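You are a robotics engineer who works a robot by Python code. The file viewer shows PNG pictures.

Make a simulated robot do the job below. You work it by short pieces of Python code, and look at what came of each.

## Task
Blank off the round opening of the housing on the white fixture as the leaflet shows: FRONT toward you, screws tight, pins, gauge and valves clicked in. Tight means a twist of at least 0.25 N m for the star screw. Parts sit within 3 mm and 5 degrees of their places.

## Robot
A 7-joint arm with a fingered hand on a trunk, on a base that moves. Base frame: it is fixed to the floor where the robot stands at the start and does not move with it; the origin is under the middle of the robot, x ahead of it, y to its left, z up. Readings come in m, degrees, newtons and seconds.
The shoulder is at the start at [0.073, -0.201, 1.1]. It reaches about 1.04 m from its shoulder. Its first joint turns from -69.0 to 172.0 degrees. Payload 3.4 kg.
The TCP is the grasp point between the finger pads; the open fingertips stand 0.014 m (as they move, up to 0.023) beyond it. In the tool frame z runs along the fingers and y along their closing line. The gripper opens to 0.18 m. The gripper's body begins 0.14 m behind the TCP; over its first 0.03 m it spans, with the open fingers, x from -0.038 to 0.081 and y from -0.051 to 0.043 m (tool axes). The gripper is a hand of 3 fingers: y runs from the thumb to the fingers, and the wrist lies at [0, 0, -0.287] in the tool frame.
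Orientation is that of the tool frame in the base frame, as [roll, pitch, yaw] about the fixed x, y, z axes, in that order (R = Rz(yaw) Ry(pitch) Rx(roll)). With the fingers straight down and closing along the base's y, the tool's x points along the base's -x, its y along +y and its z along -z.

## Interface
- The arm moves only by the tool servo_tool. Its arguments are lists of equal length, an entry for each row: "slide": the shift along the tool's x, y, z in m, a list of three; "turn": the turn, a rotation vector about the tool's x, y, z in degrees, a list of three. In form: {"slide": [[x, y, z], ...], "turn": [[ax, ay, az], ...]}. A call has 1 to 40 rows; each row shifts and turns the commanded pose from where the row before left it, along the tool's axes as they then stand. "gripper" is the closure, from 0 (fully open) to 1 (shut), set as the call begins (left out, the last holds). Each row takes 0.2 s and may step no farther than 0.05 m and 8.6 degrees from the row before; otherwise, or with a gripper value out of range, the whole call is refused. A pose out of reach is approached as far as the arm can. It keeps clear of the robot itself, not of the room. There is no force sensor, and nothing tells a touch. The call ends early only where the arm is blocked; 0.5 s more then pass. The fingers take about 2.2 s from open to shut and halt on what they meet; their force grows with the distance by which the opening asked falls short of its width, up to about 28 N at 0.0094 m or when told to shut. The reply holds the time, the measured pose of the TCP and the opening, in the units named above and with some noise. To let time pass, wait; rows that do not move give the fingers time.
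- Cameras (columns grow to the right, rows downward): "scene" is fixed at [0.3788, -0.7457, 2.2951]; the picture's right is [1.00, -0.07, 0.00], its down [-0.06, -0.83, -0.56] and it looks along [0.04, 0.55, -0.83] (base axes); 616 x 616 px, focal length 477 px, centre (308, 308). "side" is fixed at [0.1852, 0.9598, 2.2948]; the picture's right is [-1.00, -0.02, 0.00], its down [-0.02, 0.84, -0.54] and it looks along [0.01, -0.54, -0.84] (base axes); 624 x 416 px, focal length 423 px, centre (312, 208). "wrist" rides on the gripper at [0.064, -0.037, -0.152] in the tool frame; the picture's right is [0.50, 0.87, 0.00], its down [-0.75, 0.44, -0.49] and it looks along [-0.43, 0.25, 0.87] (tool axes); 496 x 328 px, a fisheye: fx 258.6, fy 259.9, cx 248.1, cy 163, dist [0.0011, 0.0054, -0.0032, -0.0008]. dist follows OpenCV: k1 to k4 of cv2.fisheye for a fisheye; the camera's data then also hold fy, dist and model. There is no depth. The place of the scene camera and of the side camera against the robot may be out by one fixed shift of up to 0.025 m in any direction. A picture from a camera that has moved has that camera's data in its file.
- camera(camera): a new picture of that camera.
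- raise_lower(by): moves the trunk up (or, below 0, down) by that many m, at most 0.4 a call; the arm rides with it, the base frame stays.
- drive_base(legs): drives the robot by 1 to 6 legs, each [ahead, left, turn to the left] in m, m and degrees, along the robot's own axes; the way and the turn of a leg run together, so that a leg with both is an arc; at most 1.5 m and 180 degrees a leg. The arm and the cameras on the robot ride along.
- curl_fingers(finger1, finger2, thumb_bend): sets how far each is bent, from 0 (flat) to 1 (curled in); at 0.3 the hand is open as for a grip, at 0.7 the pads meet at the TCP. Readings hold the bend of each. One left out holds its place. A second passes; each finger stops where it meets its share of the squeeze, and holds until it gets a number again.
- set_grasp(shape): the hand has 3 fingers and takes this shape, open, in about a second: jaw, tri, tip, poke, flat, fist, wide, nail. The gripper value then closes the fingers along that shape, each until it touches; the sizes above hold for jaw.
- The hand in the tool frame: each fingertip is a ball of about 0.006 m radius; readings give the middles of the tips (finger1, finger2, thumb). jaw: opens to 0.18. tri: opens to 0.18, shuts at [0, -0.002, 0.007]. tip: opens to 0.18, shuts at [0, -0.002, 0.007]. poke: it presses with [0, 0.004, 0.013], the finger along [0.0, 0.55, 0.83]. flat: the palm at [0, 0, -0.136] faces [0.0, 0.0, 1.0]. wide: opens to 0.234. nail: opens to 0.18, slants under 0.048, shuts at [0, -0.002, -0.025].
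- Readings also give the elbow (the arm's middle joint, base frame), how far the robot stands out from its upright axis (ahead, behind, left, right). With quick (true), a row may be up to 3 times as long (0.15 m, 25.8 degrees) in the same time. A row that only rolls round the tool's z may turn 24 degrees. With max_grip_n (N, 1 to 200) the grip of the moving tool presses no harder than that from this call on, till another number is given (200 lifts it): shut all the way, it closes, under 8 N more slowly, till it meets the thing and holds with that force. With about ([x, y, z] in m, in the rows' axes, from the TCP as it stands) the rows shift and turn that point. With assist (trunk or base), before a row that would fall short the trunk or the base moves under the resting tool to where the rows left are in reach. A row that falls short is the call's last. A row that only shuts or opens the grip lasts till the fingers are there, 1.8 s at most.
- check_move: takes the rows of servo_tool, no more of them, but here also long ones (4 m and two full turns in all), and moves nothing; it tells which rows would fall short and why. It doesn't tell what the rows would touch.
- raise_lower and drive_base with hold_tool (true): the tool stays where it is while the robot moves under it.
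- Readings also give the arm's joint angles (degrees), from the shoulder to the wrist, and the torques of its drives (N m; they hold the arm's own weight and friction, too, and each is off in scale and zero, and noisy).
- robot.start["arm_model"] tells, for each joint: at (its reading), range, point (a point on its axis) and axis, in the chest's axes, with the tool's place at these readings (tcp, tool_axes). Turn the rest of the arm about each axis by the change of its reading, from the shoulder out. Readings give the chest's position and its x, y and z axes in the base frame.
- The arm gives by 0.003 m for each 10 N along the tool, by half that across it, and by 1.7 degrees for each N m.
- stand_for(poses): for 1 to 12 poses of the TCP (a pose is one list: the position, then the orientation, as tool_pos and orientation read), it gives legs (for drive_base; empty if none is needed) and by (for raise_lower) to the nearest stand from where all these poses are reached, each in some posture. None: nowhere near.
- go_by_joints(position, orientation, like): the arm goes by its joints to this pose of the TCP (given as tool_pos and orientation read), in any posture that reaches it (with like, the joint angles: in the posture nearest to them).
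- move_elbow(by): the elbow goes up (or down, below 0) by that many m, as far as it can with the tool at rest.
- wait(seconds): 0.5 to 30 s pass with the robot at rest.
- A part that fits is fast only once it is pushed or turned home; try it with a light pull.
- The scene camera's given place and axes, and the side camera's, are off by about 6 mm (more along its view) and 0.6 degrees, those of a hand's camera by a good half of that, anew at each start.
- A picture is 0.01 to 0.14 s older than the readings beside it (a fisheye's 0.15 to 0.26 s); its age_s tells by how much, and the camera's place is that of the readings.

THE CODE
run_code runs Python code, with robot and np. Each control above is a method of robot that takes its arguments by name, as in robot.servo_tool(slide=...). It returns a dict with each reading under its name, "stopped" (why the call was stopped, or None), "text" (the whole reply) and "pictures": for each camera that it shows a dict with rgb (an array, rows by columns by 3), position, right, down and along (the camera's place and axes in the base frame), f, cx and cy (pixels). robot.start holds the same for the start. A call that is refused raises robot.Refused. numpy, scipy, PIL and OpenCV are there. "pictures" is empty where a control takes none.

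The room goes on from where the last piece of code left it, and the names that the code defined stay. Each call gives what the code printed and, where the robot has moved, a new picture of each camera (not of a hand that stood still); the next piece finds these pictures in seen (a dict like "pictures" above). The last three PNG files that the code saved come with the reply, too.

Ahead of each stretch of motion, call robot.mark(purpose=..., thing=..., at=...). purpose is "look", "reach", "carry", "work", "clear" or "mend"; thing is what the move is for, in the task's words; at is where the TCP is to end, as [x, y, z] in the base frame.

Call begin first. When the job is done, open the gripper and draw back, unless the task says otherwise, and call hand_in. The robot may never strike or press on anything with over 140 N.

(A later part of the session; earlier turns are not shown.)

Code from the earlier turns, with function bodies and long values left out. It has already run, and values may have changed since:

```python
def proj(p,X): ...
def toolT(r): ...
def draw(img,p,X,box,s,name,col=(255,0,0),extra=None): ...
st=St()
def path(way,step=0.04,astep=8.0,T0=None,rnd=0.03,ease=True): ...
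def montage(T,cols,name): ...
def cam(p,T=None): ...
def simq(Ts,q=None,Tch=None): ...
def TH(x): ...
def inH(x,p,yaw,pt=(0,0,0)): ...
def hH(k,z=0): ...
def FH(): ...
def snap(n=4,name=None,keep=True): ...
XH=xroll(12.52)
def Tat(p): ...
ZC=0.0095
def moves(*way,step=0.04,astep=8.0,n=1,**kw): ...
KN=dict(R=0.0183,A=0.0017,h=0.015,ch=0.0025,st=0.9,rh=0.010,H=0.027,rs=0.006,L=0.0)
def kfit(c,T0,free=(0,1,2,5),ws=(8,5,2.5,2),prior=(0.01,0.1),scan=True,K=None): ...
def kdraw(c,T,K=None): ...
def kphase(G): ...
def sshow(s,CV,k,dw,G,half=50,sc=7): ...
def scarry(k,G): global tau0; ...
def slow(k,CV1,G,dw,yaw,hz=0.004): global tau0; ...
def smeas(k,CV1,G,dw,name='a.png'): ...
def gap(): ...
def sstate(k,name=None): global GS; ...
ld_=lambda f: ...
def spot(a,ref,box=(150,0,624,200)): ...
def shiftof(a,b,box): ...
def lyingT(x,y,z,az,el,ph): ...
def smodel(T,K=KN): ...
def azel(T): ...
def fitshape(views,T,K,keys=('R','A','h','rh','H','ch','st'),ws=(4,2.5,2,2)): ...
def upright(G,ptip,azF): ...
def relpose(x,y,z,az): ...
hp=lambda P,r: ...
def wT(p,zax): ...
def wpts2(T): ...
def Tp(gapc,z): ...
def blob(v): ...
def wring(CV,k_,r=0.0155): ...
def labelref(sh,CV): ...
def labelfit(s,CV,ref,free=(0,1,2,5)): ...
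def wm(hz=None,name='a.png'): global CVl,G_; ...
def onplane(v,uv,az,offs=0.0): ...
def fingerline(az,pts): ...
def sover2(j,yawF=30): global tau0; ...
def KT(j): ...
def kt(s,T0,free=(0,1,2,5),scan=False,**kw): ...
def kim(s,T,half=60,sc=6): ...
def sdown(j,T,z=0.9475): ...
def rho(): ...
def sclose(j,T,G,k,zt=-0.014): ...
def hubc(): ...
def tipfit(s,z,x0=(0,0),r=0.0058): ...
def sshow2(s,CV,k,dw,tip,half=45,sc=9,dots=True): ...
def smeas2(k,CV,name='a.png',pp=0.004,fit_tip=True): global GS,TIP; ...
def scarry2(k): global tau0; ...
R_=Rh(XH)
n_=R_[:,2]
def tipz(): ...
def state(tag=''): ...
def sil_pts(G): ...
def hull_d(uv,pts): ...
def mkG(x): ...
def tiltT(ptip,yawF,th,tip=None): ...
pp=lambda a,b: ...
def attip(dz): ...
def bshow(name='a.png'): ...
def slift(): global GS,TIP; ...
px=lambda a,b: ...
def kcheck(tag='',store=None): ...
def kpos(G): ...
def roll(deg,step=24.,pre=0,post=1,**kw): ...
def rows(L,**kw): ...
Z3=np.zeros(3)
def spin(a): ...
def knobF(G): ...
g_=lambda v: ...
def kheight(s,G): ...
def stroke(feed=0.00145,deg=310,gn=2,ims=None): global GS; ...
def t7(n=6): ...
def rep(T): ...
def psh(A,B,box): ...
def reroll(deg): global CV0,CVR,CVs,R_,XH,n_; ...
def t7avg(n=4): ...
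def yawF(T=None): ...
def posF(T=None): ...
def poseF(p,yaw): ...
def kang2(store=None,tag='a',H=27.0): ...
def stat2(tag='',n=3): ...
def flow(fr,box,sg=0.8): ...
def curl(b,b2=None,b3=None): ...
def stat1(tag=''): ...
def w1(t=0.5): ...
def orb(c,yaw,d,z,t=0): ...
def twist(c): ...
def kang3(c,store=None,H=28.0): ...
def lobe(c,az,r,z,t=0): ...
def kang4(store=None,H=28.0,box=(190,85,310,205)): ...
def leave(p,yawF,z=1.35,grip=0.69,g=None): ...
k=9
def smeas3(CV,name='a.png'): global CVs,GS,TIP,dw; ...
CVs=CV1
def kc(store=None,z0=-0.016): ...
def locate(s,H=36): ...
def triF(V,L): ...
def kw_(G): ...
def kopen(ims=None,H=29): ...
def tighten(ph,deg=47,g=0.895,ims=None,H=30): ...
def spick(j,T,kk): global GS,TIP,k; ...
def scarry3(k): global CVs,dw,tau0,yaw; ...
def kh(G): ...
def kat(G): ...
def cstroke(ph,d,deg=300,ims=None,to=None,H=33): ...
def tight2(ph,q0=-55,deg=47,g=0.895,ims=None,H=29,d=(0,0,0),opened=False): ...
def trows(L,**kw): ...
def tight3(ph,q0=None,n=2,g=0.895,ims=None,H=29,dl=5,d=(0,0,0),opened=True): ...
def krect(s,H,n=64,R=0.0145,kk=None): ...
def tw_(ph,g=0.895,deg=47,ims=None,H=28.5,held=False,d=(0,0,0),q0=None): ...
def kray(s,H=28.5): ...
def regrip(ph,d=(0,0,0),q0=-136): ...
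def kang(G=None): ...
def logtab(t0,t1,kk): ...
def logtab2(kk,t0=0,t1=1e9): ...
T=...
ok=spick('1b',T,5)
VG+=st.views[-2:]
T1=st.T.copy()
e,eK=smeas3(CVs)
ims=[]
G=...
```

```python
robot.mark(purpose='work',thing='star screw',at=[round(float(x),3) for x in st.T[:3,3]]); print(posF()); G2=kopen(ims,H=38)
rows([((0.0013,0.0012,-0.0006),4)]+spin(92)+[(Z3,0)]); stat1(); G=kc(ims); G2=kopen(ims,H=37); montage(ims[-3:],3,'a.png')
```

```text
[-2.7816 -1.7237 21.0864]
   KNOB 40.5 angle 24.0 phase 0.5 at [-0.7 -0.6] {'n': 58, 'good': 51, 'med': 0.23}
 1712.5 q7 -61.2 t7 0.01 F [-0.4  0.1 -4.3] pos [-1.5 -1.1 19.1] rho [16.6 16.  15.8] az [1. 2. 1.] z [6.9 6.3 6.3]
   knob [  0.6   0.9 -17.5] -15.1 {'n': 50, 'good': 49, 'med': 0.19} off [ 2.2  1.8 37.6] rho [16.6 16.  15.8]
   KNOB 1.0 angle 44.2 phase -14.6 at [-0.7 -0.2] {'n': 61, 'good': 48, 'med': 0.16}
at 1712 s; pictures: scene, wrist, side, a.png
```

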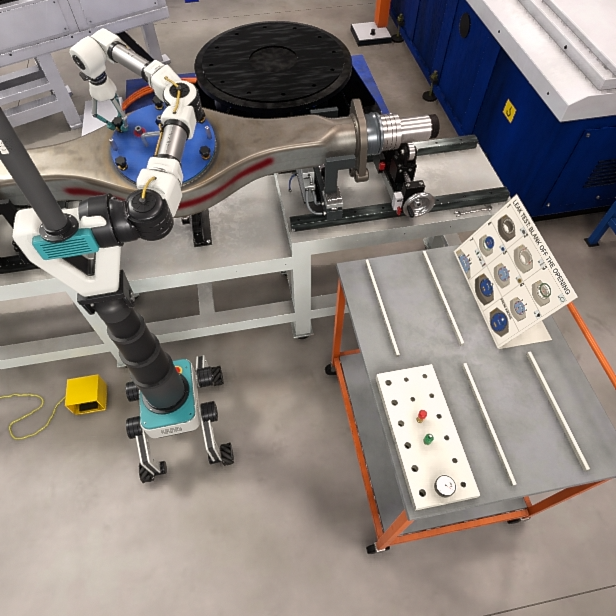

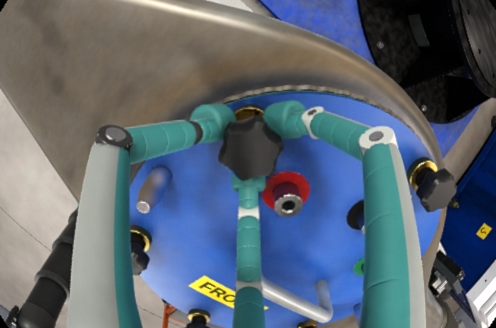

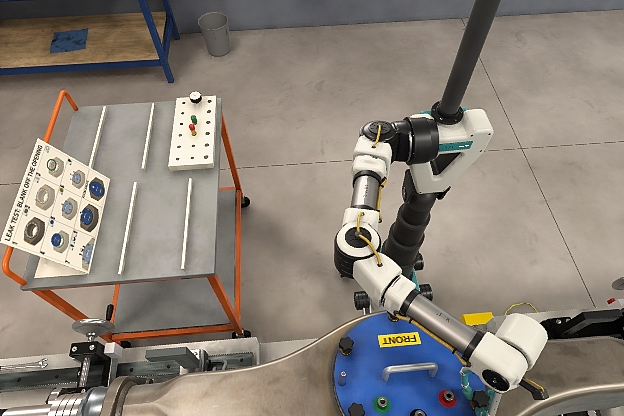

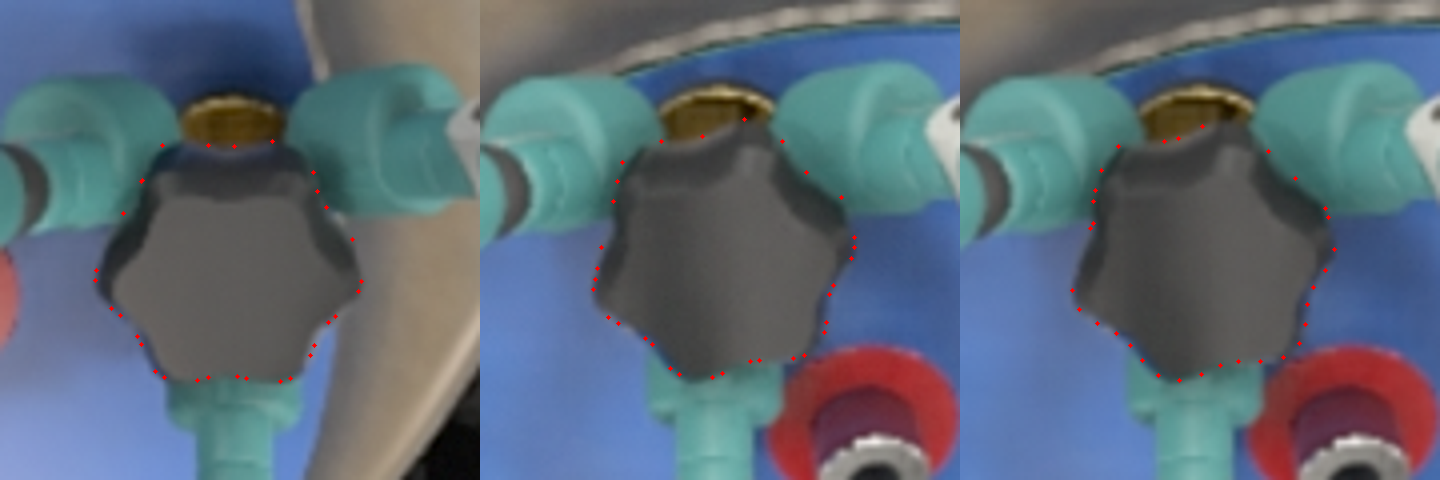

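```python
ims=[]
rows([((0.0006,0.0003,0),8)]+spin(219)+[(Z3,0)]); stat1(); G=kopen(ims,H=36)
if -26<kphase(G)<3 and abs(FH()).max()<14:
  for dz,Hs in [((0,0,-0.7),34.5),((0,0,-1.5),33),((0,0,-1.5),31.5)]:
    p0=kphase(G); G=cstroke(p0,dz,to=167,H=Hs,ims=ims); print(posF().round(1))
    if abs(FH()).max()>14 or not -26<kphase(G)<3: break
montage(ims,4,'a.png')
```

```text
1715.5 q7 166.5 t7 0.07 F [ 1.9  0.6 -2.5] pos [-0.1 -1.  20.1] rho [16.6 17.3 16.7] az [-1. -1. -1.] z [8.  7.5 7.9]
   KNOB 43.9 angle 27.4 phase -19.1 at [-0.  -0.3] {'n': 70, 'good': 68, 'med': 0.13}
stroke 320 1725.1 q7 167.0 t7 0.09 F [ 1.1  0.6 -6.4] pos [-0.  -0.8 17.4] rho [18.9 17.  18.4] az [ 2.  1. -1.] z [6.7 8.  8.7]
   KNOB 48.6 angle 31.8 phase -15.2 at [ 0.2 -1. ] {'n': 62, 'good': 55, 'med': 0.18}
[-0.9 -0.2 19.8]
stroke 315 1734.4 q7 167.0 t7 0.14 F [-0.1  2.3 -4.8] pos [-0.7  0.8 18.7] rho [18.2 17.2 19.4] az [-1. -1.  0.] z [7.5 8.4 7.6]
   KNOB 43.8 angle 26.9 phase -20.1 at [-1.1  1.1] {'n': 63, 'good': 55, 'med': 0.13}
[-0.9 -0.2 18.3]
stroke 320 1743.7 q7 167.1 t7 0.05 F [ 2.5 -2.  -3.3] pos [-1.   0.8 14.6] rho [20.2 19.5 18.8] az [ 1. -1.  0.] z [7.4 6.6 7.8]
   KNOB 57.1 angle 40.6 phase -6.5 at [-1.4 -0.6] {'n': 68, 'good': 48, 'med': 0.32}
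[-0.9 -0.2 16.8]
at 1744 s; pictures: scene, wrist, side, a.png
```

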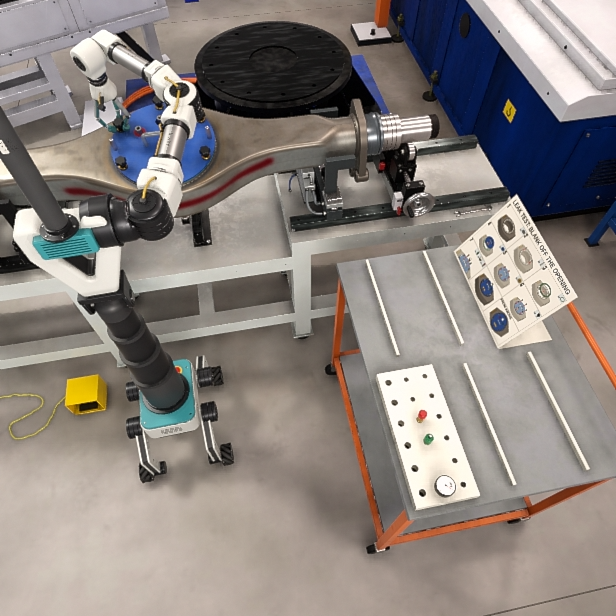

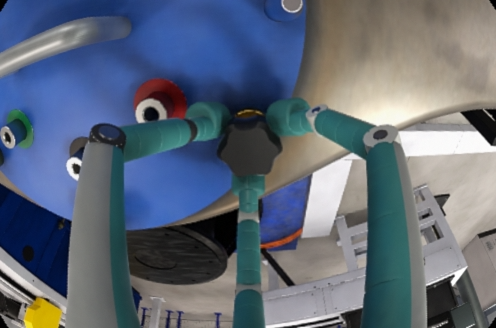

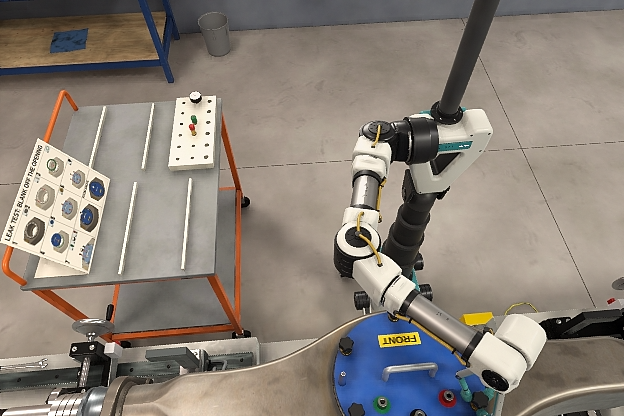

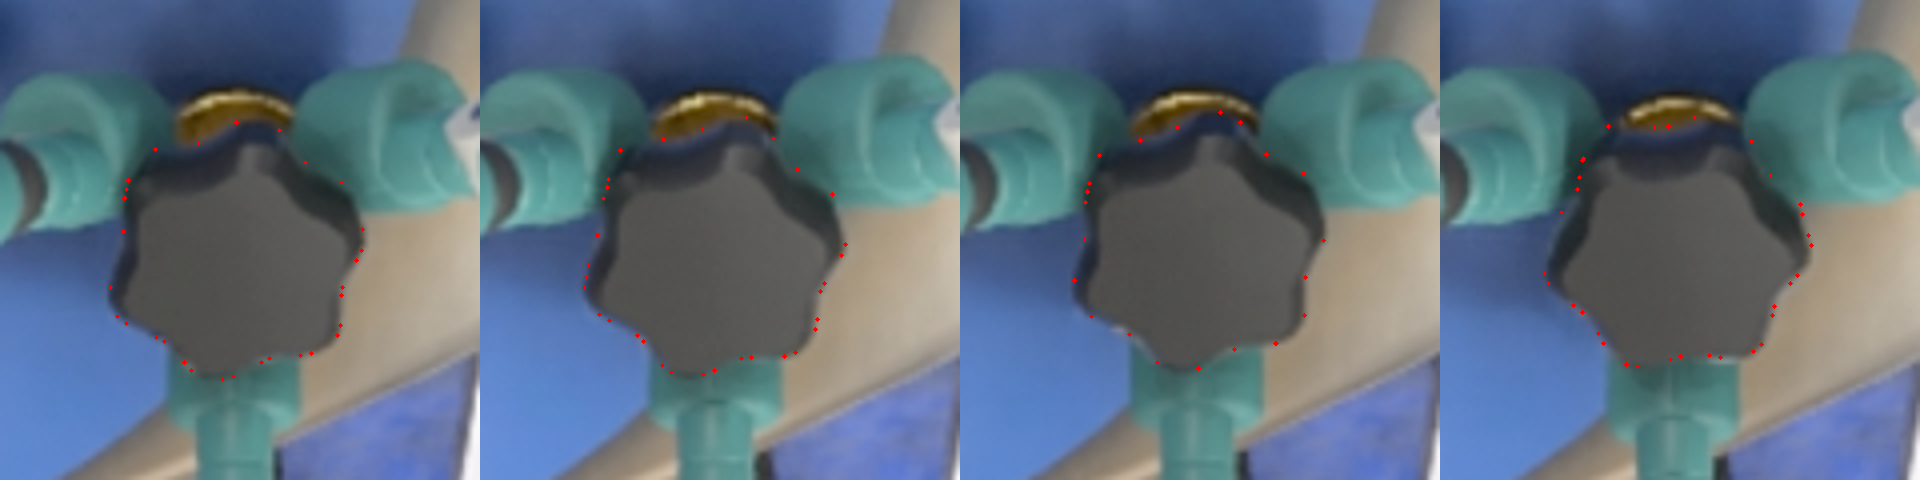

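```python
ims=[]
regrip(kphase(G),(0,0,-3.2)); rows(spin(118),gripper=0.875,max_grip_n=2); stat1('light'); G=kopen(ims,30.5)
rows([(Z3,0)]*2+spin(47),gripper=0.895,max_grip_n=200); stat1('firm'); G=kopen(ims,30.3); montage(ims,2,'a.png')
```

```text
light 1751.2 q7 -21.6 t7 0.05 F [ 0.2  2.2 -1.3] pos [-1.4  0.5 12.1] rho [17.8 18.8 18.6] az [ 0.  1. -1.] z [6.7 6.5 7.2]
   KNOB 51.4 angle 34.4 phase -4.0 at [-0.4  1.3] {'n': 60, 'good': 49, 'med': 0.26}
firm 1752.9 q7 25.3 t7 0.27 F [ -8.8  -0.2 -14.5] pos [-4.9 -1.   9.4] rho [18.  10.5 12.9] az [-15.   3.   2.] z [6.3 5.3 6.7]
   KNOB 9.9 angle 53.3 phase 28.0 at [ 0.2 -0.1] {'n': 68, 'good': 64, 'med': 0.18}
at 1753 s; pictures: scene, wrist, side, a.png
```

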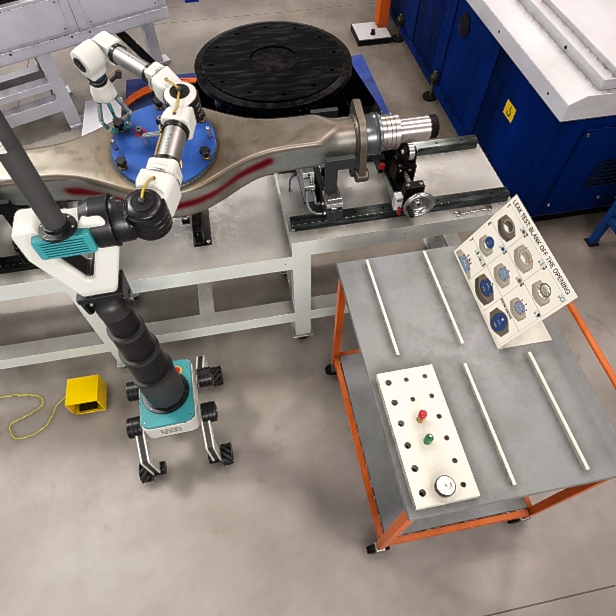

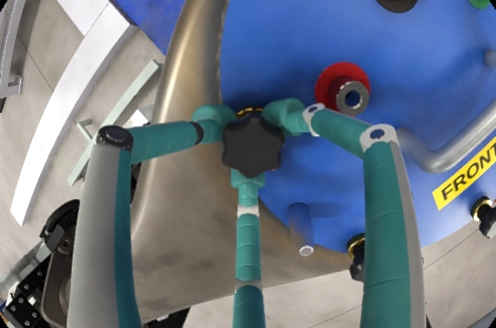

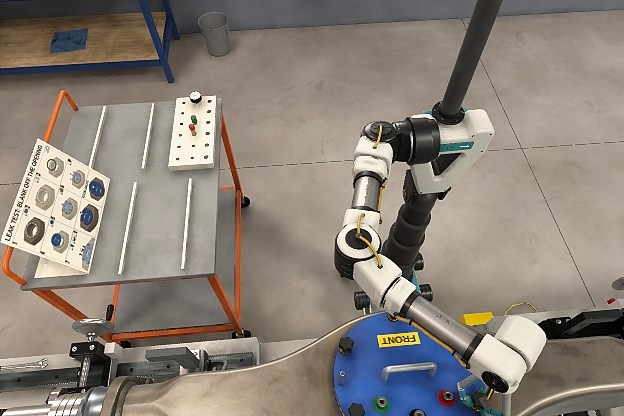

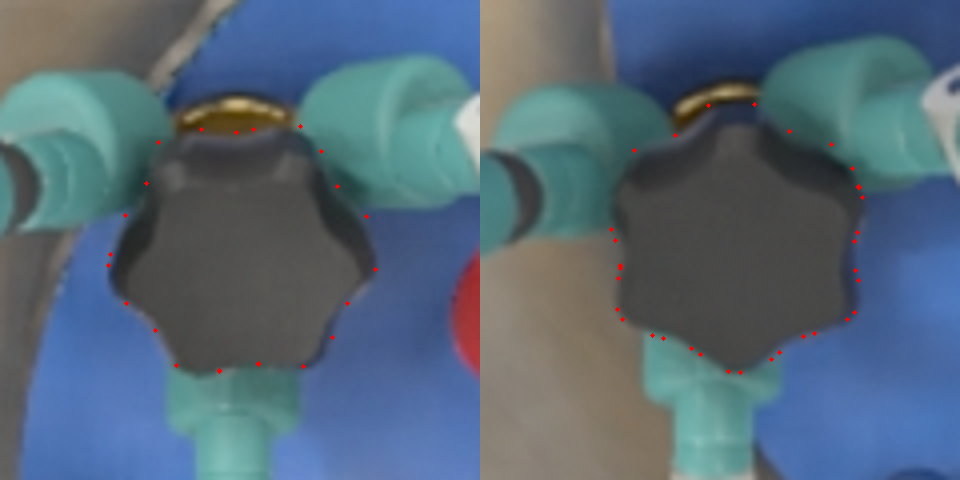

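```python
ims=[]
rows([(Z3,0)]*3,gripper=0.76,max_grip_n=200); G=kopen(ims,30.3)
cum=[1353.+((kang(G)-9.9+30)%60-30)]; aa=[kang(G)]
def upd(G,exp):
    "follow the knob's whole turn: exp = expected step"
    a=kang(G); d=(a-aa[-1]-exp+30)%60-30+exp; aa.append(a); cum.append(cum[-1]+d); print('   step %.1f total %.1f'%(d,cum[-1])); return d
regrip(kphase(G),(0.4,0.4,2.4))
rows(spin(95),gripper=0.875,max_grip_n=2); stat1('light'); G=kopen(ims,30); upd(G,83)
for i in range(8):
    rows(spin(23)); stat1('light'); G=kopen(ims,29.7); d=upd(G,12)
    if d<9: break
montage(ims[-4:],4,'a.png')
```

```text
KNOB 45.7 angle 28.9 phase 3.2 at [-0.9  0.7] {'n': 95, 'good': 67, 'med': 0.38}
light 1763.4 q7 -56.5 t7 0.06 F [ 0.2 -1.4 -3.6] pos [-1.7 -2.1 13.9] rho [19.1 18.3 20.1] az [-1. -1. -0.] z [7.2 7.2 6.9]
   KNOB 3.0 angle 45.9 phase -17.6 at [-1.5 -1.2] {'n': 65, 'good': 51, 'med': 0.3}
   step 77.3 total 1406.1
light 1764.4 q7 -33.1 t7 0.1 F [ -0.8  -3.8 -11.8] pos [-1.7 -0.9 11.7] rho [17.9 17.2 19.3] az [ 3. -2.  0.] z [6.4 7.7 5.9]
   KNOB 21.9 angle 5.3 phase -21.6 at [-0.8 -0.7] {'n': 65, 'good': 53, 'med': 0.22}
   step 19.0 total 1425.0
light 1766.4 q7 -9.6 t7 0.05 F [ 0.5  1.6 -9.5] pos [-0.5  3.7 12.4] rho [17.9 18.1 18.6] az [-2. -0. -1.] z [8.4 8.  7.9]
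   KNOB 30.1 angle 13.3 phase 22.9 at [-1.1  2.2] {'n': 66, 'good': 62, 'med': 0.14}
   step 8.1 total 1433.2
at 1767 s; pictures: scene, wrist, side, a.png
```

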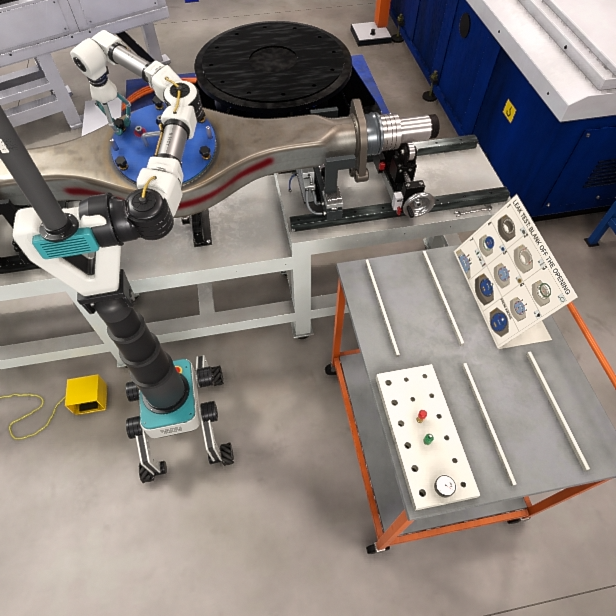

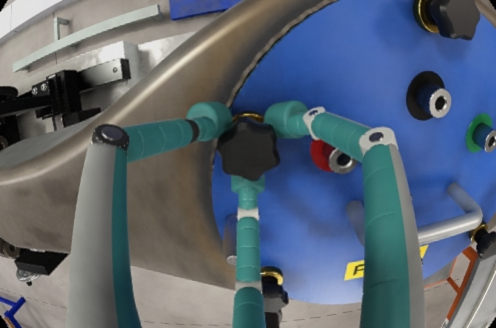

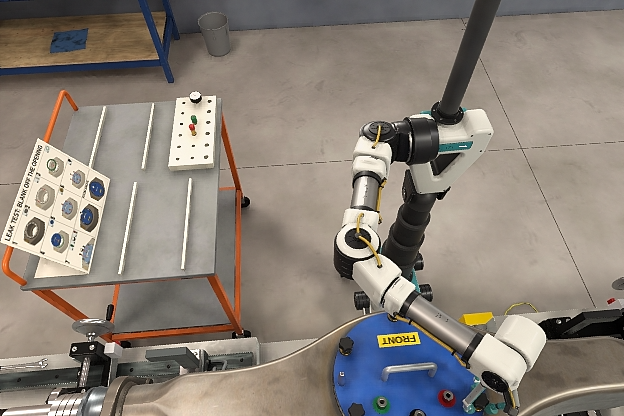

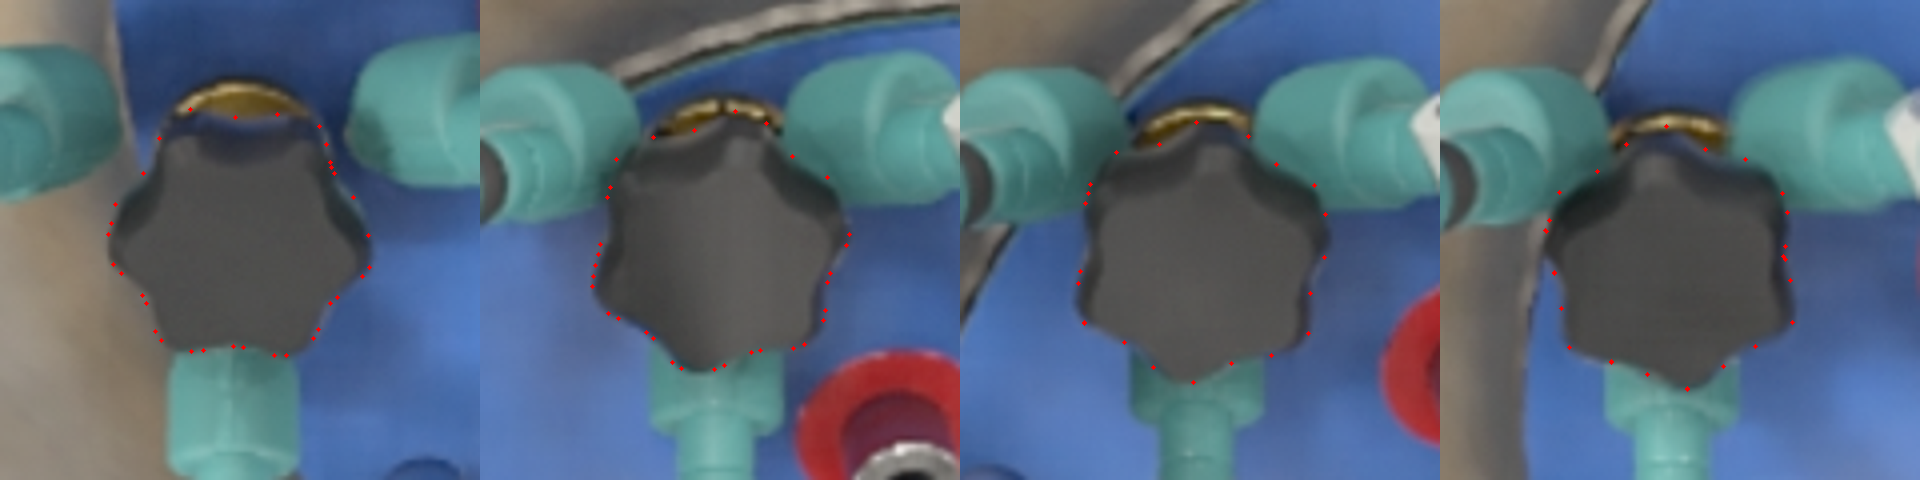

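```python
ims=[]
for i in range(4):
    rows(([((0,0,0.0015),0)] if i==0 else [])+spin(20)); stat1('light'); G=kopen(ims,29.7); d=upd(G,0)
montage(ims[-4:],4,'a.png')
```

```text
light 1769.2 q7 9.8 t7 0.01 F [-1.6 -0.2 -8.3] pos [-2.2  1.1 15.8] rho [18.6 19.  18.6] az [-1. -2. -1.] z [7.8 7.9 7.9]
   KNOB 19.5 angle 2.7 phase -7.1 at [-1.1  1.4] {'n': 68, 'good': 54, 'med': 0.3}
   step -10.6 total 1422.6
light 1771.4 q7 29.9 t7 0.07 F [-4.7  0.8 -9.9] pos [-2.6 -0.5 14.7] rho [19.9 18.  18.6] az [-2. -4. -1.] z [7.5 8.2 7.9]
   KNOB 23.3 angle 6.5 phase -23.4 at [-0.9 -0.2] {'n': 65, 'good': 52, 'med': 0.28}
   step 3.8 total 1426.4
light 1772.5 q7 49.8 t7 -0.07 F [ 1.4 -0.3 -9.2] pos [ 2.3  0.7 14.8] rho [18.  20.1 17.9] az [ 3.  5. -3.] z [7.9 9.1 7.4]
   KNOB 26.6 angle 9.7 phase 19.9 at [-0.3  0.2] {'n': 67, 'good': 61, 'med': 0.09}
   step 3.4 total 1429.7
light 1775.8 q7 70.0 t7 0.05 F [-0.7  0.5 -9.1] pos [-0.5  1.1 16.5] rho [20.2 18.6 19.7] az [-3. -0.  1.] z [7.1 8.4 8.1]
   KNOB 25.8 angle 9.0 phase -1.0 at [0.2 0.3] {'n': 61, 'good': 56, 'med': 0.13}
   step -0.8 total 1428.9
at 1776 s; pictures: scene, wrist, side, a.png
```

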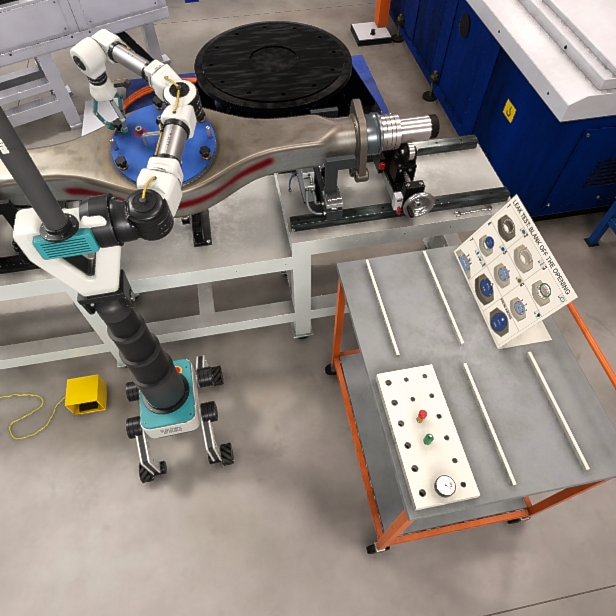

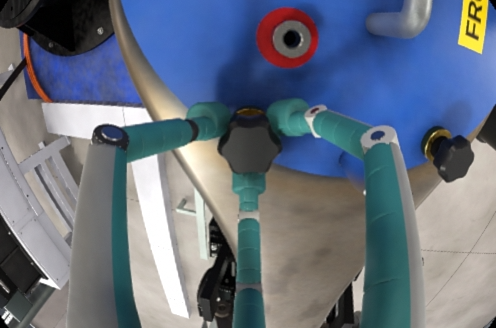

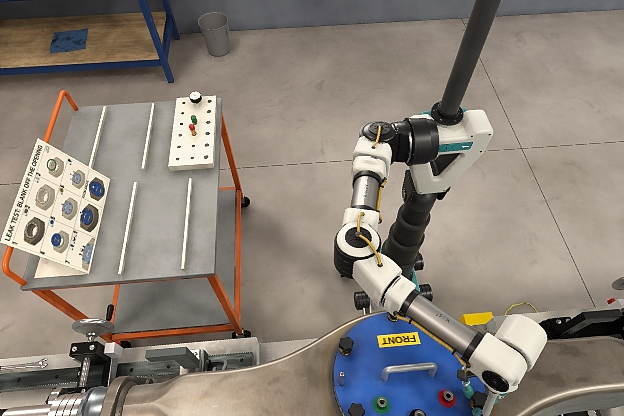

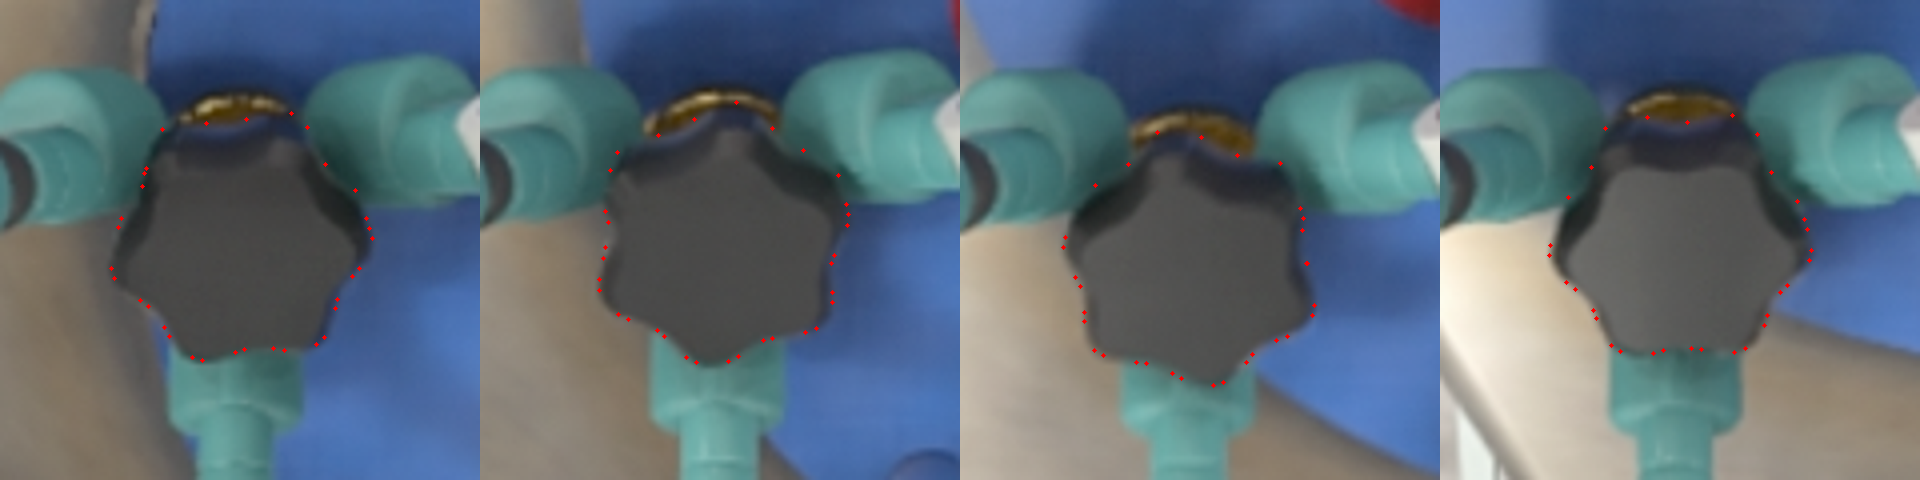

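```python
ims=[]
rows([((0,0,-0.0015),4)]+spin(95)); stat1('light'); G=kopen(ims,29.7); print(posF()); montage(ims[-4:],4,'a.png')
```

```text
light 1779.5 q7 169.0 t7 -0.05 F [ -0.1  -3.8 -11. ] pos [-1.9 -1.1 15. ] rho [20.2 19.6 18.7] az [-3.  6. -1.] z [7.1 7.3 6.9]
   KNOB 28.3 angle 11.8 phase 22.8 at [-1.4 -0.5] {'n': 64, 'good': 56, 'med': 0.23}
[-0.4816  0.1763 15.9864]
at 1780 s; pictures: scene, wrist, side, a.png
```

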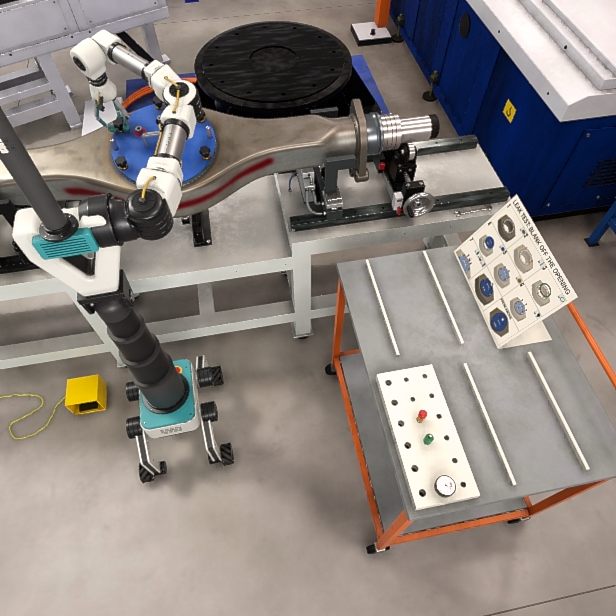

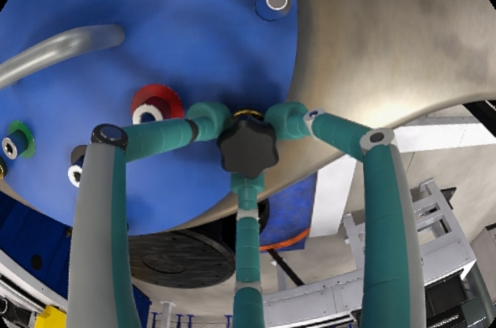

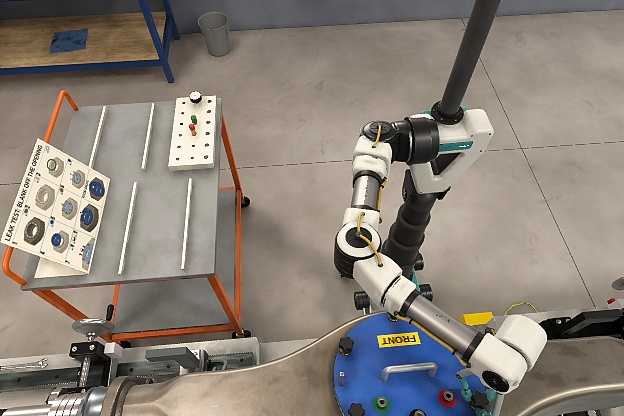

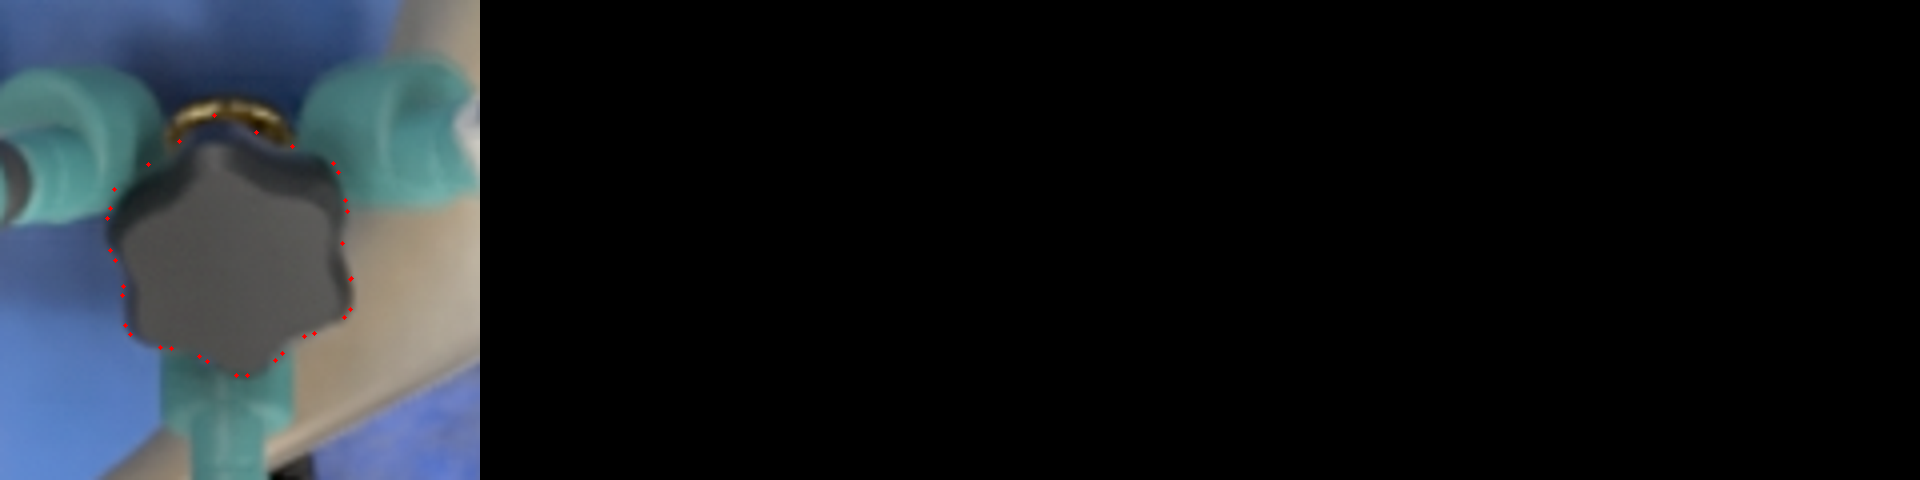

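```python
ims=[]; aa=[28.3]; cum=[0.]
regrip(kphase(G),(0,0,0.5),q0=-50); stat1('light'); G=kopen(ims,29.5); upd(G,0)
rows([((0,0,0.0025),0)]*3+[(Z3,0)],gripper=0.905,max_grip_n=200); stat1('pull'); print(st.r['grip_width'],st.r['bend']); G=kopen(ims,29.5); upd(G,0)
for i in range(3):
    if abs(FH()[:2]).max()>14: break
    rows([(Z3,9)]); stat1('+%d'%(9*(i+1))); G=kopen(ims,29.5); upd(G,0)
montage(ims[-4:],4,'a.png')
```

```text
light 1787.9 q7 -48.5 t7 0.04 F [ 0.4 -0.5  8.3] pos [-0.6 -0.9 23.2] rho [20.8 19.3 19.4] az [-2.  1. -1.] z [6.6 6.9 7.5]
   KNOB 22.2 angle 5.1 phase -6.4 at [-0.6  0.5] {'n': 59, 'good': 50, 'med': 0.12}
   step -6.1 total -6.1
pull 1790.5 q7 -49.0 t7 0.02 F [-3.   1.4 19.3] pos [-2.9  0.  35.7] rho [22.3  8.   6.2] az [-145.  -48.  186.] z [-6.7  1.  -4.2]
0.0134 [0.78, 0.71, 0.85]
kfit failed
Traceback (most recent call last):
  File "code462", line 3, in <module>
    rows([((0,0,0.0025),0)]*3+[(Z3,0)],gripper=0.905,max_grip_n=200); stat1('pull'); print(st.r['grip_width'],st.r['bend']); G=kopen(ims,29.5); upd(G,0)
                                                                                                                               ~~~~~^^^^^^^^^^
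  File "code396", line 5, in kopen
    if ims is not None: ims.append(draw(I,cam(s),kdraw(cam(s),T,KN)[::2],(190,85,310,205),4,None))
                                                 ~~~~~^^^^^^^^^^^^^
  File "code211", line 44, in kdraw
    def kdraw(c,T,K=None): K=K or KN; return kpts(K).reshape(-1,3)[ksil(c,T,K)[0]][::2]@T[:3,:3].T+T[:3,3]
                                                                   ~~~~^^^^^^^
  File "code211", line 9, in ksil
    P=kpts(K); uv=proj(c,P.reshape(-1,3)@T[:3,:3].T+T[:3,3]).reshape(P.shape[:2]+(2,)); o_=np.floor(uv.reshape(-1,2).min(0))-4; sz=((uv.reshape(-1,2).max(0)-o_+5)*S).astype(int)
                                         ~^^^^^^^
TypeError: 'NoneType' object is not subscriptable
at 1791 s; pictures: scene, wrist, side
```

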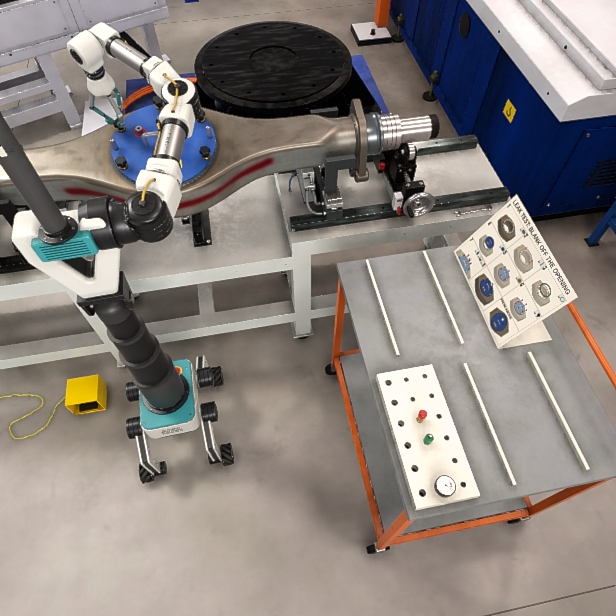

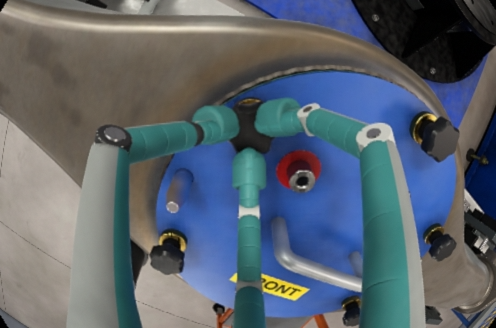

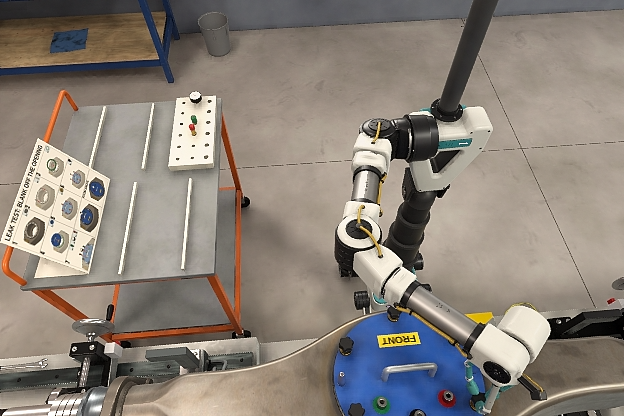

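```python
robot.mark(purpose='mend',thing='star screw',at=[round(float(x),3) for x in st.T[:3,3]+n_*0.016])
rows([((0,0,0.008),0),((0,0,0.008),0)]+[(Z3,0)]*3,gripper=0.74); stat1('open'); ims=[]; G=kopen(ims,29.5); upd(G,0); print(posF()); montage(ims,2,'a.png')
```

```text
open 1793.6 q7 -48.5 t7 0.0 F [ 1.1 -0.4  1.7] pos [-0.4  0.5 40.1] rho [29.7 29.9 30.4] az [-1. -0.  0.] z [6.9 8.7 8.1]
   KNOB 23.1 angle 6.2 phase -5.3 at [-0.8  0.7] {'n': 131, 'good': 107, 'med': 0.15}
   step 0.9 total -5.2
[-0.4816  0.1763 39.9864]
at 1794 s; pictures: scene, wrist, side, a.png
```

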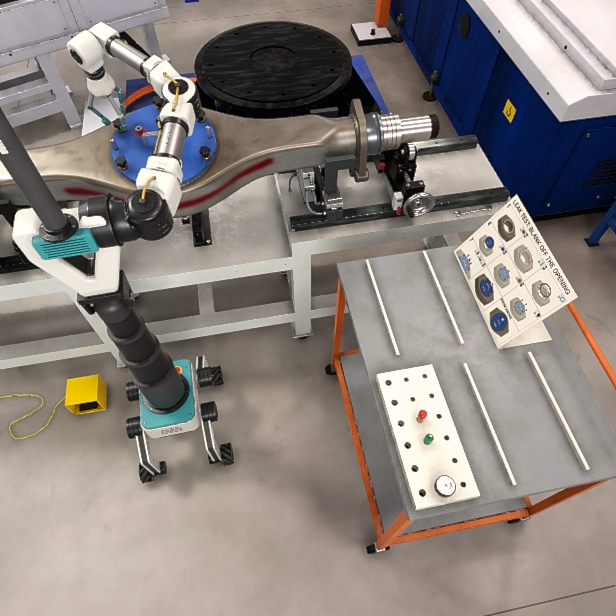

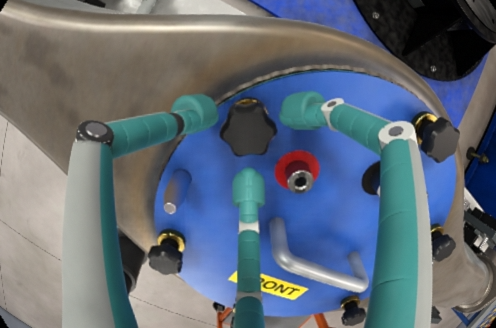

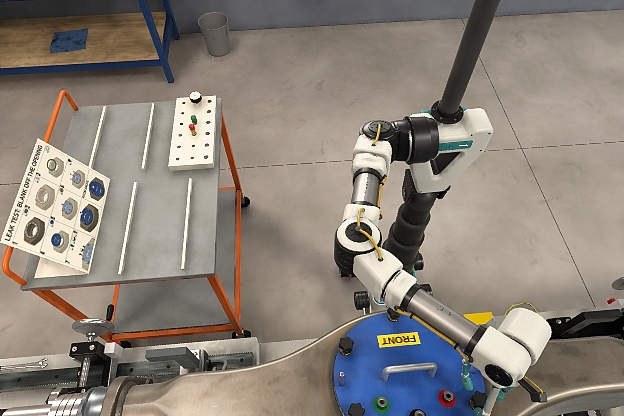

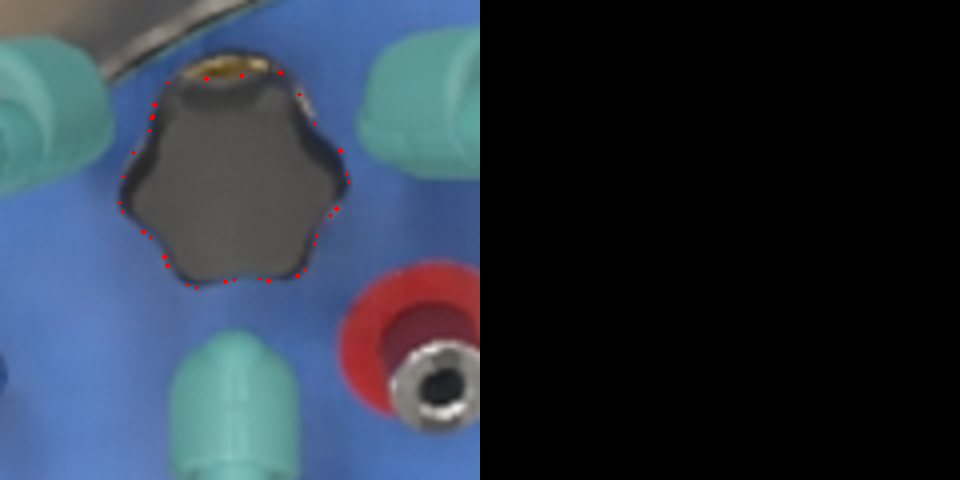

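```python
A0=np.array([-0.7,0.3]); PB=np.array([0,0.0007,0.008])
def dirv(a): return np.array([np.cos(np.radians(a)),np.sin(np.radians(a))])
def pawlT(na,rn,s,z=23.5,A=None):
    "thumb ball at rn along the flat's normal (azimuth na) and s along it (clockwise), base of the thumb on the clockwise side"
    A=A0 if A is None else A; b=A+rn*dirv(na)+s*dirv(na-90); return inH(XH,hH(k,ZC+0.008)+np.r_[b,z]/1000,na-180,PB)
print(yawF(st.T))
T1=st.T.copy(); T1[:3,3]+=n_*0.02; T2=pawlT(186.9,32,5,52); T3=pawlT(186.9,32,5)
q=simq(path([T1,T2,T3])); print(q[[0,-1]].round(1), q[:,7].max())
```

```text
91.45
[[104.1  24.2 -90.4  65.6 -89.4  90.9 -48.2   0.    0.1  -0.2   1.5]
 [102.4  19.4 -91.3  61.  -89.8  89.1  36.5   0.    0.1  -0.2   1.5]] 0.00023575064030473272
at 1794 s; pictures: none, as the robot has not moved
```

```python
robot.mark(purpose='reach',thing='star screw',at=[round(float(x),3) for x in T3[:3,3]])
moves(T1,n=0); st.r=robot.set_grasp(shape='poke')
moves(T2,T3,step=0.015,n=3); tau0=np.array(st.r['joint torques'])
def kfix(ims=None,H=29.5,A=None):
    A=A0 if A is None else A
    s=snap(2,'kf'); s['T']=s['Tm']; T0=np.eye(4); T0[:3,:3]=R_; T0[:3,3]=(TH(XH)@np.r_[hH(k,ZC+0.008)+np.r_[A,H]/1000,1])[:3]
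    T,G=kt(s,T0,free=(0,1,5),scan=True)
    if T is None: print('no fit'); return None
    M=R_.T@T[:3,:3]; a=(-np.degrees(np.arctan2(M[1,0],M[0,0])))%60; kfix.at=posF(T)[:2]; kfix.a=a
    c=cam(s); uv=proj(c,T[:3,3][None])[0].astype(int); I=np.clip((s['rgb']/255.)**0.7*255,0,255).astype(np.uint8)
    if ims is not None: ims.append(draw(I,c,kdraw(c,T,KN)[::2],(uv[0]-60,uv[1]-60,uv[0]+60,uv[1]+60),4,None))
    return a
def pstat(tag,ims=None,H=29.5):
    a=kfix(ims,H); Tm=toolT(st.r); tp=np.array(st.r['fingertips'])[2]; b=posF(Tm@Tat(tp)); F=FH(); A=kfix.at
    az=np.degrees(np.arctan2(*(b[:2]-A)[::-1])); na=(30-a)+60*np.round((az-(30-a))/60); d=b[:2]-A
    tq=(d[0]*F[1]-d[1]*F[0])/1000
    print(tag,'KNOB %.1f at'%a,A.round(1),kfit.info['good'],'| n %.0f rn %.1f s %.1f z %.1f'%(na%360,d@dirv(na),d@dirv(na-90),b[2]),'| F',F.round(1),'N %.1f T %.1f'%(F[:2]@dirv(na),F[:2]@dirv(na-90)),'| rxF %.2f t7'%tq,st.r['joint torques'][6],'tip',(tp*1000).round(1))
    pstat.na=na%360; pstat.s=d@dirv(na-90); pstat.F=F; pstat.tq=tq; return a
ims=[]; pstat('start',ims); print(st.r['fingertips']); montage(ims,2,'a.png')
```

```text
start KNOB 23.2 at [0.2 0.5] 78 | n 187 rn 30.5 s 6.2 z 26.2 | F [0. 0. 0.] N 0.0 T 0.0 | rxF -0.00 t7 -0.07 tip [-0.4 -0.5  7.6]
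[[0.0146, 0.0081, -0.0459], [-0.0142, 0.008, -0.0464], [-0.0004, -0.0005, 0.0076]]
at 1800 s; pictures: scene, wrist, side, a.png
```

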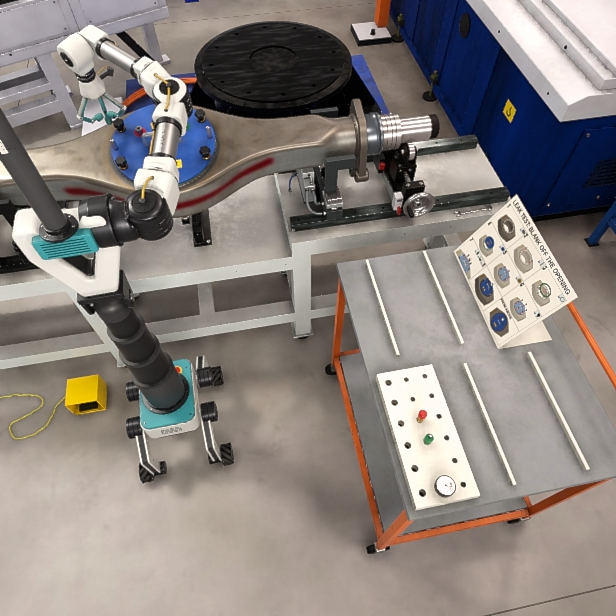

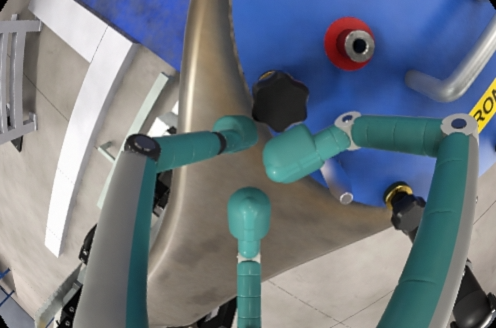

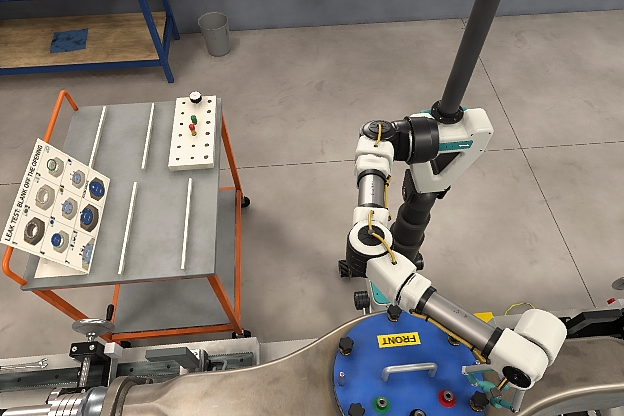

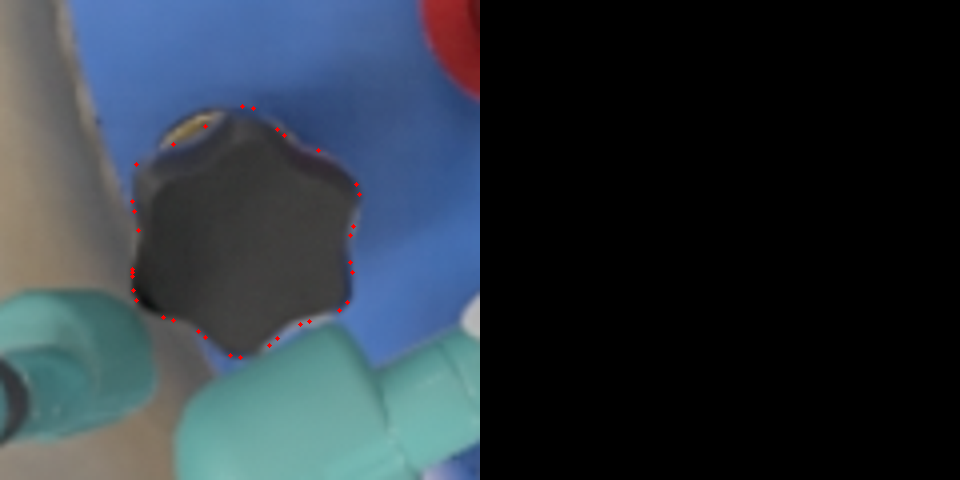

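```python
robot.mark(purpose='work',thing='star screw',at=[round(float(x),3) for x in pawlT(186.9,10,4,21.5)[:3,3]])
ims=[]
for rn in (22,17,12):
    moves(pawlT(186.9,rn,4,21.5),step=0.005,n=0); pstat('rn %d'%rn,ims)
    if abs(pstat.F).max()>25 or pstat.s>12: break
montage(ims,4,'a.png')
```

```text
rn 22 KNOB 22.2 at [-0.8 -0. ] 45 | n 188 rn 23.9 s 5.9 z 21.2 | F [-3.   0.3 -1.2] N 2.9 T 0.7 | rxF 0.00 t7 -0.04 tip [-0.4 -0.5  7.6]
rn 17 KNOB 22.9 at [-1.5  0.6] 44 | n 187 rn 22.1 s 4.7 z 20.9 | F [-11.    0.8  -3.4] N 10.8 T 2.1 | rxF 0.00 t7 -0.05 tip [-0.4 -0.5  7.6]
rn 12 KNOB 24.8 at [-1.5 -0.5] 42 | n 185 rn 21.6 s 3.7 z 20.6 | F [-17.    1.   -6.3] N 16.9 T 2.5 | rxF 0.01 t7 0.0 tip [-0.4 -0.5  7.6]
at 1805 s; pictures: scene, wrist, side, a.png
```

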